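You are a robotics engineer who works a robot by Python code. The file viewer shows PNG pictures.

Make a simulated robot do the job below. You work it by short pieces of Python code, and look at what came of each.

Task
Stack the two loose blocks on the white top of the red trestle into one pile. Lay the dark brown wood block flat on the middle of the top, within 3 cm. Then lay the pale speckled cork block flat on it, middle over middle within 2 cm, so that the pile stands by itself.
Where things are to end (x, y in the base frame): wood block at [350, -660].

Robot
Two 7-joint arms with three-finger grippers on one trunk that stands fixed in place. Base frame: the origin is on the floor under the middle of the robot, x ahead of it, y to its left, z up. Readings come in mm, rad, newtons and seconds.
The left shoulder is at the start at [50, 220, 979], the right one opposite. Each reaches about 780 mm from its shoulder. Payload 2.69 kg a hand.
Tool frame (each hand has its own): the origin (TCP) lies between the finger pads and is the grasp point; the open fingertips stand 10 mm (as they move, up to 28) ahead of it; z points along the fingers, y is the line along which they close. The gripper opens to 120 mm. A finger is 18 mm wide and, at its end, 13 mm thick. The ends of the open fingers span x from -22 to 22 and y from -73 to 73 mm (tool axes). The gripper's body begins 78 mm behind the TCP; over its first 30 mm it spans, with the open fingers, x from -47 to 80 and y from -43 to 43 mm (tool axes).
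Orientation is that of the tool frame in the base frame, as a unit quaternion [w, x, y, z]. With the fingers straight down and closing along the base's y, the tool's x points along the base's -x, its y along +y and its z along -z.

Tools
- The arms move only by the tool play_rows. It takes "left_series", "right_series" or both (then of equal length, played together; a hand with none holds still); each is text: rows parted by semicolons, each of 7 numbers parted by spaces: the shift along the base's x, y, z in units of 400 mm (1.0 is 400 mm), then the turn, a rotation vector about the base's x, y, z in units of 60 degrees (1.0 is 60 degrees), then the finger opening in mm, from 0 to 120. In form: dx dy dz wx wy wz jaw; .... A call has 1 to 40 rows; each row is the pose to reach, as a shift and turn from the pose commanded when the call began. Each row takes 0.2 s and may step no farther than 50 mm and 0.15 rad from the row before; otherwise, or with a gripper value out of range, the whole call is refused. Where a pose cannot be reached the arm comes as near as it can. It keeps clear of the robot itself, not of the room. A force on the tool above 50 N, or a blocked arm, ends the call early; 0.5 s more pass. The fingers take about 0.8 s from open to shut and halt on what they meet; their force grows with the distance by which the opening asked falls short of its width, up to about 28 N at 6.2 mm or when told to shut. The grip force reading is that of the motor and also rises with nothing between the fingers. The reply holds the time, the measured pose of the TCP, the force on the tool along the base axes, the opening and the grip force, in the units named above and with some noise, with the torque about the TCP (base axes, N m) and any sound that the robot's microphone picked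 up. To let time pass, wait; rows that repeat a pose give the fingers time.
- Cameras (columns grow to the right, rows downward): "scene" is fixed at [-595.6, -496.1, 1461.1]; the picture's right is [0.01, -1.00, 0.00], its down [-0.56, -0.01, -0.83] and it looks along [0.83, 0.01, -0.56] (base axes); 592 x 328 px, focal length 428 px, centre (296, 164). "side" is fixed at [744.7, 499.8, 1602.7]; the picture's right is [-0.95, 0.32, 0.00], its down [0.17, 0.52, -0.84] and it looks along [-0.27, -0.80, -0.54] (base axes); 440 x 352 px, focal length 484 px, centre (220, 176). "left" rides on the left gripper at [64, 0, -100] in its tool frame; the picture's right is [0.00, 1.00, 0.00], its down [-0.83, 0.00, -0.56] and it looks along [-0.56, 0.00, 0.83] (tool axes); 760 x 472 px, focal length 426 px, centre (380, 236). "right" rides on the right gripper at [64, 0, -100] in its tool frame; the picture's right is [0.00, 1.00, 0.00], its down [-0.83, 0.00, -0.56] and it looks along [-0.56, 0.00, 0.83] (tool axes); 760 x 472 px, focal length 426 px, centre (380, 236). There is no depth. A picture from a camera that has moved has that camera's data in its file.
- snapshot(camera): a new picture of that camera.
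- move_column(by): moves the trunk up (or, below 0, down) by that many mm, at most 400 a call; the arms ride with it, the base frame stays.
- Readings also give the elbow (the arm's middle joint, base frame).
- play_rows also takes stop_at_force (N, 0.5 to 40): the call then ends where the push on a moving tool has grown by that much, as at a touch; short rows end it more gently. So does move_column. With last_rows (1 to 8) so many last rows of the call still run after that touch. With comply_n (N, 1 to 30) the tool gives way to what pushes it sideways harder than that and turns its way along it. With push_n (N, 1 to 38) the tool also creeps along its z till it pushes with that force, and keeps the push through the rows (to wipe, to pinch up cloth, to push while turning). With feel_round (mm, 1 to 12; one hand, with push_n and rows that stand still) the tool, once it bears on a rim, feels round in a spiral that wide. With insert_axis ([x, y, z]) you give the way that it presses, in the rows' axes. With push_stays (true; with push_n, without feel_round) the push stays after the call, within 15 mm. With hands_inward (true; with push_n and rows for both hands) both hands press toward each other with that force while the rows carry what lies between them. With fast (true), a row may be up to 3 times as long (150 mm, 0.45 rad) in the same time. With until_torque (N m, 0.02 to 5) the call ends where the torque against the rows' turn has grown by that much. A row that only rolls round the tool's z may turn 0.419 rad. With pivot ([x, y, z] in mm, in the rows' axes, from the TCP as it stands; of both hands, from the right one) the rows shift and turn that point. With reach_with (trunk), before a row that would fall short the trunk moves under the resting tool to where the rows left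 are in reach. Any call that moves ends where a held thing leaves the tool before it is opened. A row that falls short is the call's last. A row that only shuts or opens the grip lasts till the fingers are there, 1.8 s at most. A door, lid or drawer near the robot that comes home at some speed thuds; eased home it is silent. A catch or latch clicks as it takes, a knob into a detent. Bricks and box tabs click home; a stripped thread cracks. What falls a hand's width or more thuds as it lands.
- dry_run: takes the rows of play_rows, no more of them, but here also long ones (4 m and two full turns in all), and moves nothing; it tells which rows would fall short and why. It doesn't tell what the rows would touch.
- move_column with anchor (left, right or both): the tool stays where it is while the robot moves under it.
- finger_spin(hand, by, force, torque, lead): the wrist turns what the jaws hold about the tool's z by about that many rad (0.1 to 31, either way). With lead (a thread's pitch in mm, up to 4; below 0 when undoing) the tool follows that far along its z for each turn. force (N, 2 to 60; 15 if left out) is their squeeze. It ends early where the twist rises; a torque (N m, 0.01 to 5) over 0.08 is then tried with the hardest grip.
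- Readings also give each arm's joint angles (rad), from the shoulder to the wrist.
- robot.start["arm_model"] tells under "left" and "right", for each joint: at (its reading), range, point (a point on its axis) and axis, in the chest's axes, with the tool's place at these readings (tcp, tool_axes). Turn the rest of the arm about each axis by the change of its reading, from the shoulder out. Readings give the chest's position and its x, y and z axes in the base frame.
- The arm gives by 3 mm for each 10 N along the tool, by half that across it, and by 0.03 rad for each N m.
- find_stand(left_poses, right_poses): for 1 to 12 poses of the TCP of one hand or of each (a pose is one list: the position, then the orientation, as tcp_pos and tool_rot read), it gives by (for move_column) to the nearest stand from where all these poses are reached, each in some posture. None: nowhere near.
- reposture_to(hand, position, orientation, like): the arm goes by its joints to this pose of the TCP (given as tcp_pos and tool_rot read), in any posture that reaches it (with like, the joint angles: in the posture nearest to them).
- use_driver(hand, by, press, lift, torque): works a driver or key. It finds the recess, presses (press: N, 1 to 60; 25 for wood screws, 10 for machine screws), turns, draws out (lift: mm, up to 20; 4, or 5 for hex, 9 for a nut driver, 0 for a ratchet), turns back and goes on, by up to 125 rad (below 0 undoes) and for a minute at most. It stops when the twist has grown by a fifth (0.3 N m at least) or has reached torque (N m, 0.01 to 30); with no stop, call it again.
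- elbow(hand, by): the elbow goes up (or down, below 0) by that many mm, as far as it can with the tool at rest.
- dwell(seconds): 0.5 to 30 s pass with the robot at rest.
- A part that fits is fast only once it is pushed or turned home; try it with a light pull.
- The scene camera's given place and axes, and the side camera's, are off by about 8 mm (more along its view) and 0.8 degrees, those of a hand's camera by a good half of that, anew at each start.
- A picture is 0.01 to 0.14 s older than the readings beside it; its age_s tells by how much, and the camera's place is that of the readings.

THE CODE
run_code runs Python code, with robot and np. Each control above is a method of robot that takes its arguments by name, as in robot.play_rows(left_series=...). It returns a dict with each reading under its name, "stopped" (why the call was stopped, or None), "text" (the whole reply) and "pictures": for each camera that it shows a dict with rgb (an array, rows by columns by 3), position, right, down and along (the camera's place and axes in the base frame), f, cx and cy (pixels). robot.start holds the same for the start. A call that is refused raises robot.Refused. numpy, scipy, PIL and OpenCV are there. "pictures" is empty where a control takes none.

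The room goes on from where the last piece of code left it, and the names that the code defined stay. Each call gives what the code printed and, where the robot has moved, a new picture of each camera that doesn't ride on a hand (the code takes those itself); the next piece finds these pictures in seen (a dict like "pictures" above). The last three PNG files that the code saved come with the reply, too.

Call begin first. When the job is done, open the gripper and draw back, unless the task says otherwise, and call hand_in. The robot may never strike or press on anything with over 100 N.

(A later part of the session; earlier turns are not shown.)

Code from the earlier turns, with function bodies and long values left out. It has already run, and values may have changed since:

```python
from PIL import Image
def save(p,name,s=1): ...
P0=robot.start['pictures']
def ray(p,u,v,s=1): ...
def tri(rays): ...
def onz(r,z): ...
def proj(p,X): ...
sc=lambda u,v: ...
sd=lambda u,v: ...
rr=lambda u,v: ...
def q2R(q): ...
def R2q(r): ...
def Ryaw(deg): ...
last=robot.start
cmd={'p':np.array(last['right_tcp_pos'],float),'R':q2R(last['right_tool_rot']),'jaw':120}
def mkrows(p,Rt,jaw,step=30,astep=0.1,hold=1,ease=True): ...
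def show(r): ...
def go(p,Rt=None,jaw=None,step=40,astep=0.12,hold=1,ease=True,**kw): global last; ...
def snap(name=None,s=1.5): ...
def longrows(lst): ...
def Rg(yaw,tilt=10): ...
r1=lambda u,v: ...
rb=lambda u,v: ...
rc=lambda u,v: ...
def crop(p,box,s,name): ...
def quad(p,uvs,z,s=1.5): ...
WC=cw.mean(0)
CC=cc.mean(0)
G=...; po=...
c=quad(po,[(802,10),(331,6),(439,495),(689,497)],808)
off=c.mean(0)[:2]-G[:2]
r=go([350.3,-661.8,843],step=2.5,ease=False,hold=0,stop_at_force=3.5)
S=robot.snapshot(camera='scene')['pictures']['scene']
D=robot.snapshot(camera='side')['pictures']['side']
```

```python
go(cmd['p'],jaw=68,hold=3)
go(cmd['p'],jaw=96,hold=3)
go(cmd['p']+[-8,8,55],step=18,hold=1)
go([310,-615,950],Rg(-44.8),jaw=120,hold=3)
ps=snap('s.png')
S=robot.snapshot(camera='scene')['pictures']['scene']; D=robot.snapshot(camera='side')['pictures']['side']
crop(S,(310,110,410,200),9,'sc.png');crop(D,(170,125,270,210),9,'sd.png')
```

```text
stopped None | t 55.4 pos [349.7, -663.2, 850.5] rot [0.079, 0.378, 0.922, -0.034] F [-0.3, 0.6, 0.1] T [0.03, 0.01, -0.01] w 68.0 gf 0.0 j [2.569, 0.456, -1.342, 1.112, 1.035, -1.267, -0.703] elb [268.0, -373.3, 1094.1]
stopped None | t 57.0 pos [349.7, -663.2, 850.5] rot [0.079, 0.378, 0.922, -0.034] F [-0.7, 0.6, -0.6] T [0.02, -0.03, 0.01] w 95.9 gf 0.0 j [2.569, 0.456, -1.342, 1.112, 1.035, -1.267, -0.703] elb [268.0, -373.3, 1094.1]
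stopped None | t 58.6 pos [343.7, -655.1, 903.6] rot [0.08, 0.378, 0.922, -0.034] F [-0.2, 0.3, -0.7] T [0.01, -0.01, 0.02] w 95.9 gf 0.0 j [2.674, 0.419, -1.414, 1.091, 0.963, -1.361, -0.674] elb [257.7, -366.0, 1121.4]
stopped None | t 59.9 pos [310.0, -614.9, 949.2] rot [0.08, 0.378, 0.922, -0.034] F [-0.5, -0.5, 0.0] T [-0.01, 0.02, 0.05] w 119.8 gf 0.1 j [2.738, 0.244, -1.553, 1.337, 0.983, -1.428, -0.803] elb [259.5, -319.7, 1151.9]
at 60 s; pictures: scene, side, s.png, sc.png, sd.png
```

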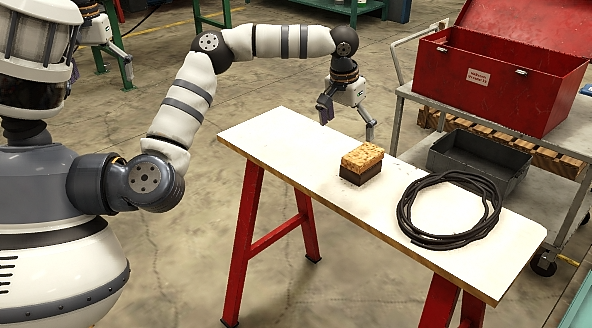

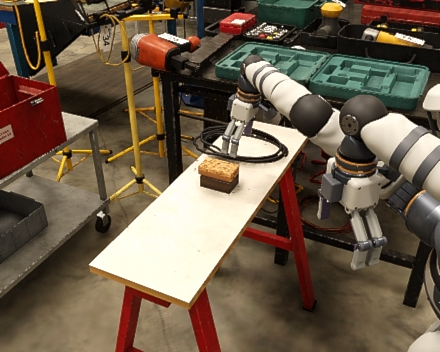

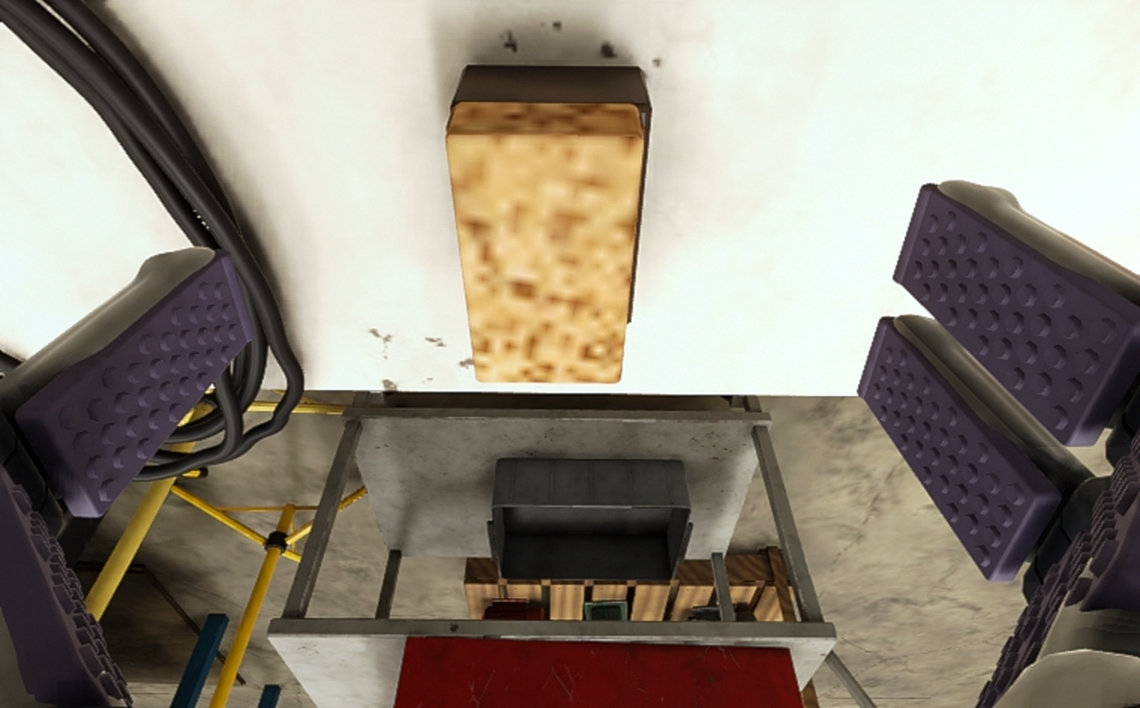

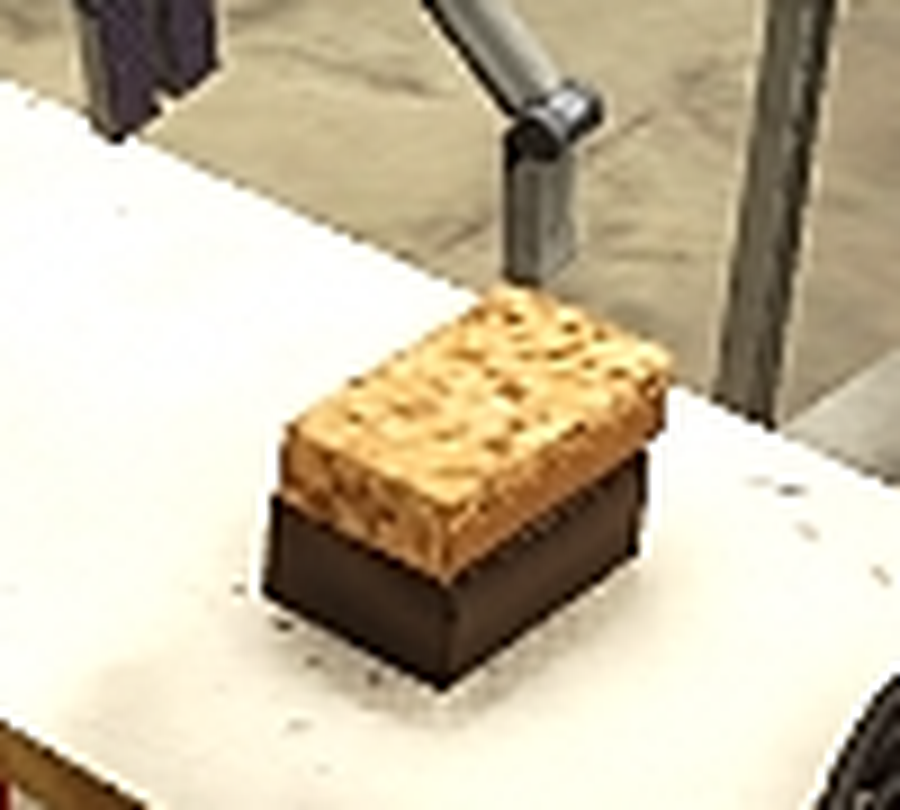

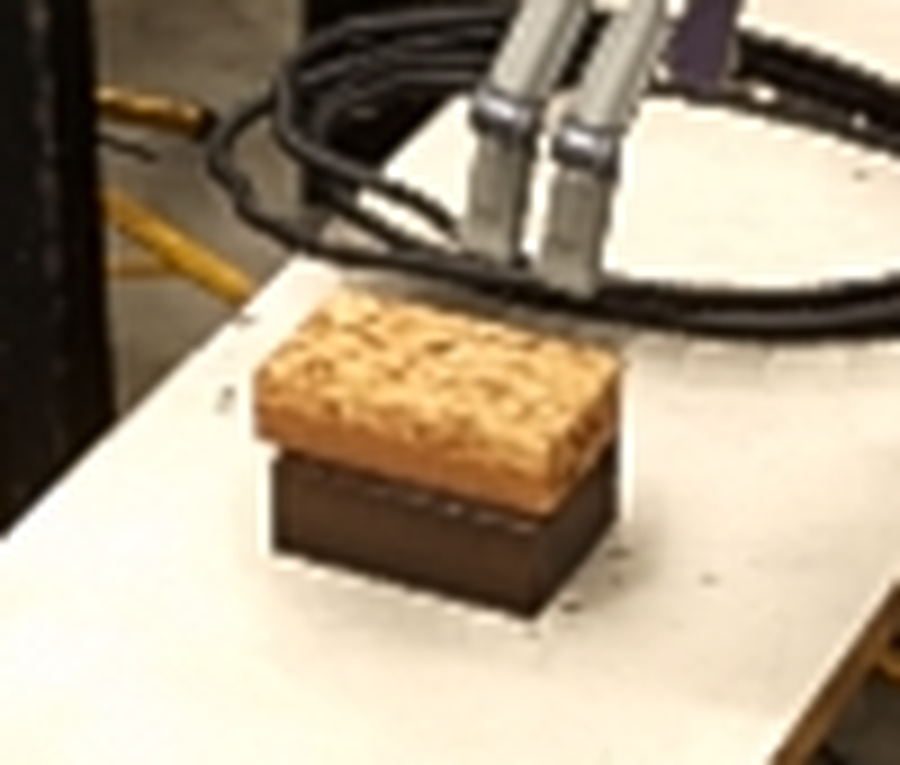

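```python
ck=quad(ps,[(644,137),(446,134),(476,381),(621,383)],848)
b=[onz(ray(ps,u,v,1.5),780) for u,v in [(642,67),(467,65)]]
wm=(b[0]+b[1])[:2]/2+49.3*np.array([.7071,-.7071]); print('wood middle',wm,'cork-wood',ck.mean(0)[:2]-wm)
go([320,-450,1000],Rg(-25,5),hold=2)
robot.dwell(seconds=3)
S2=robot.snapshot(camera='scene')['pictures']['scene']
a=np.hstack([P0['scene']['rgb'][90:320,200:560],S2['rgb'][90:320,200:560]])
Image.fromarray(a).resize((1440,460),Image.LANCZOS).save('cmp.png')
```

```text
848 ctr [ 350.2 -662.   848. ] sides [61.2, 110.0, 62.1, 110.4] yaw -45.0 yaw2 -45.2
wood middle [ 349.71003 -659.06003] cork-wood [ 0.51497 -2.98997]
stopped None | t 61.8 pos [322.1, -453.2, 1000.5] rot [0.045, 0.215, 0.976, -0.007] F [-0.3, 0.2, -0.2] T [0.01, 0.03, -0.03] w 119.8 gf 0.0 j [2.787, -0.223, -1.593, 1.667, 0.895, -1.635, -1.052] elb [265.0, -181.7, 1173.4]
at 65 s; pictures: scene, side, cmp.png
```

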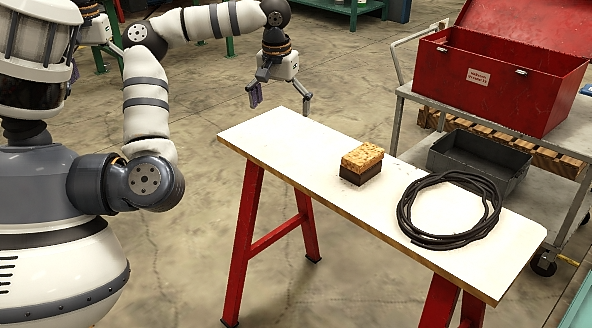

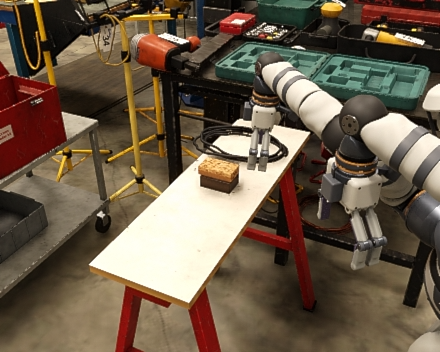

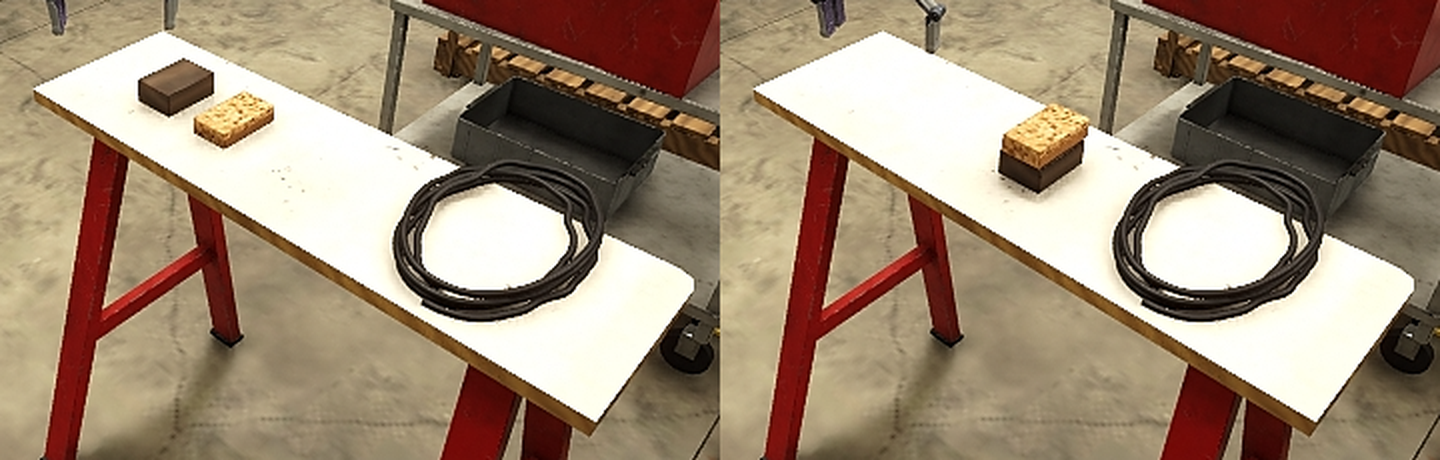

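Request:
hand_in()

```text
Handed in.
```

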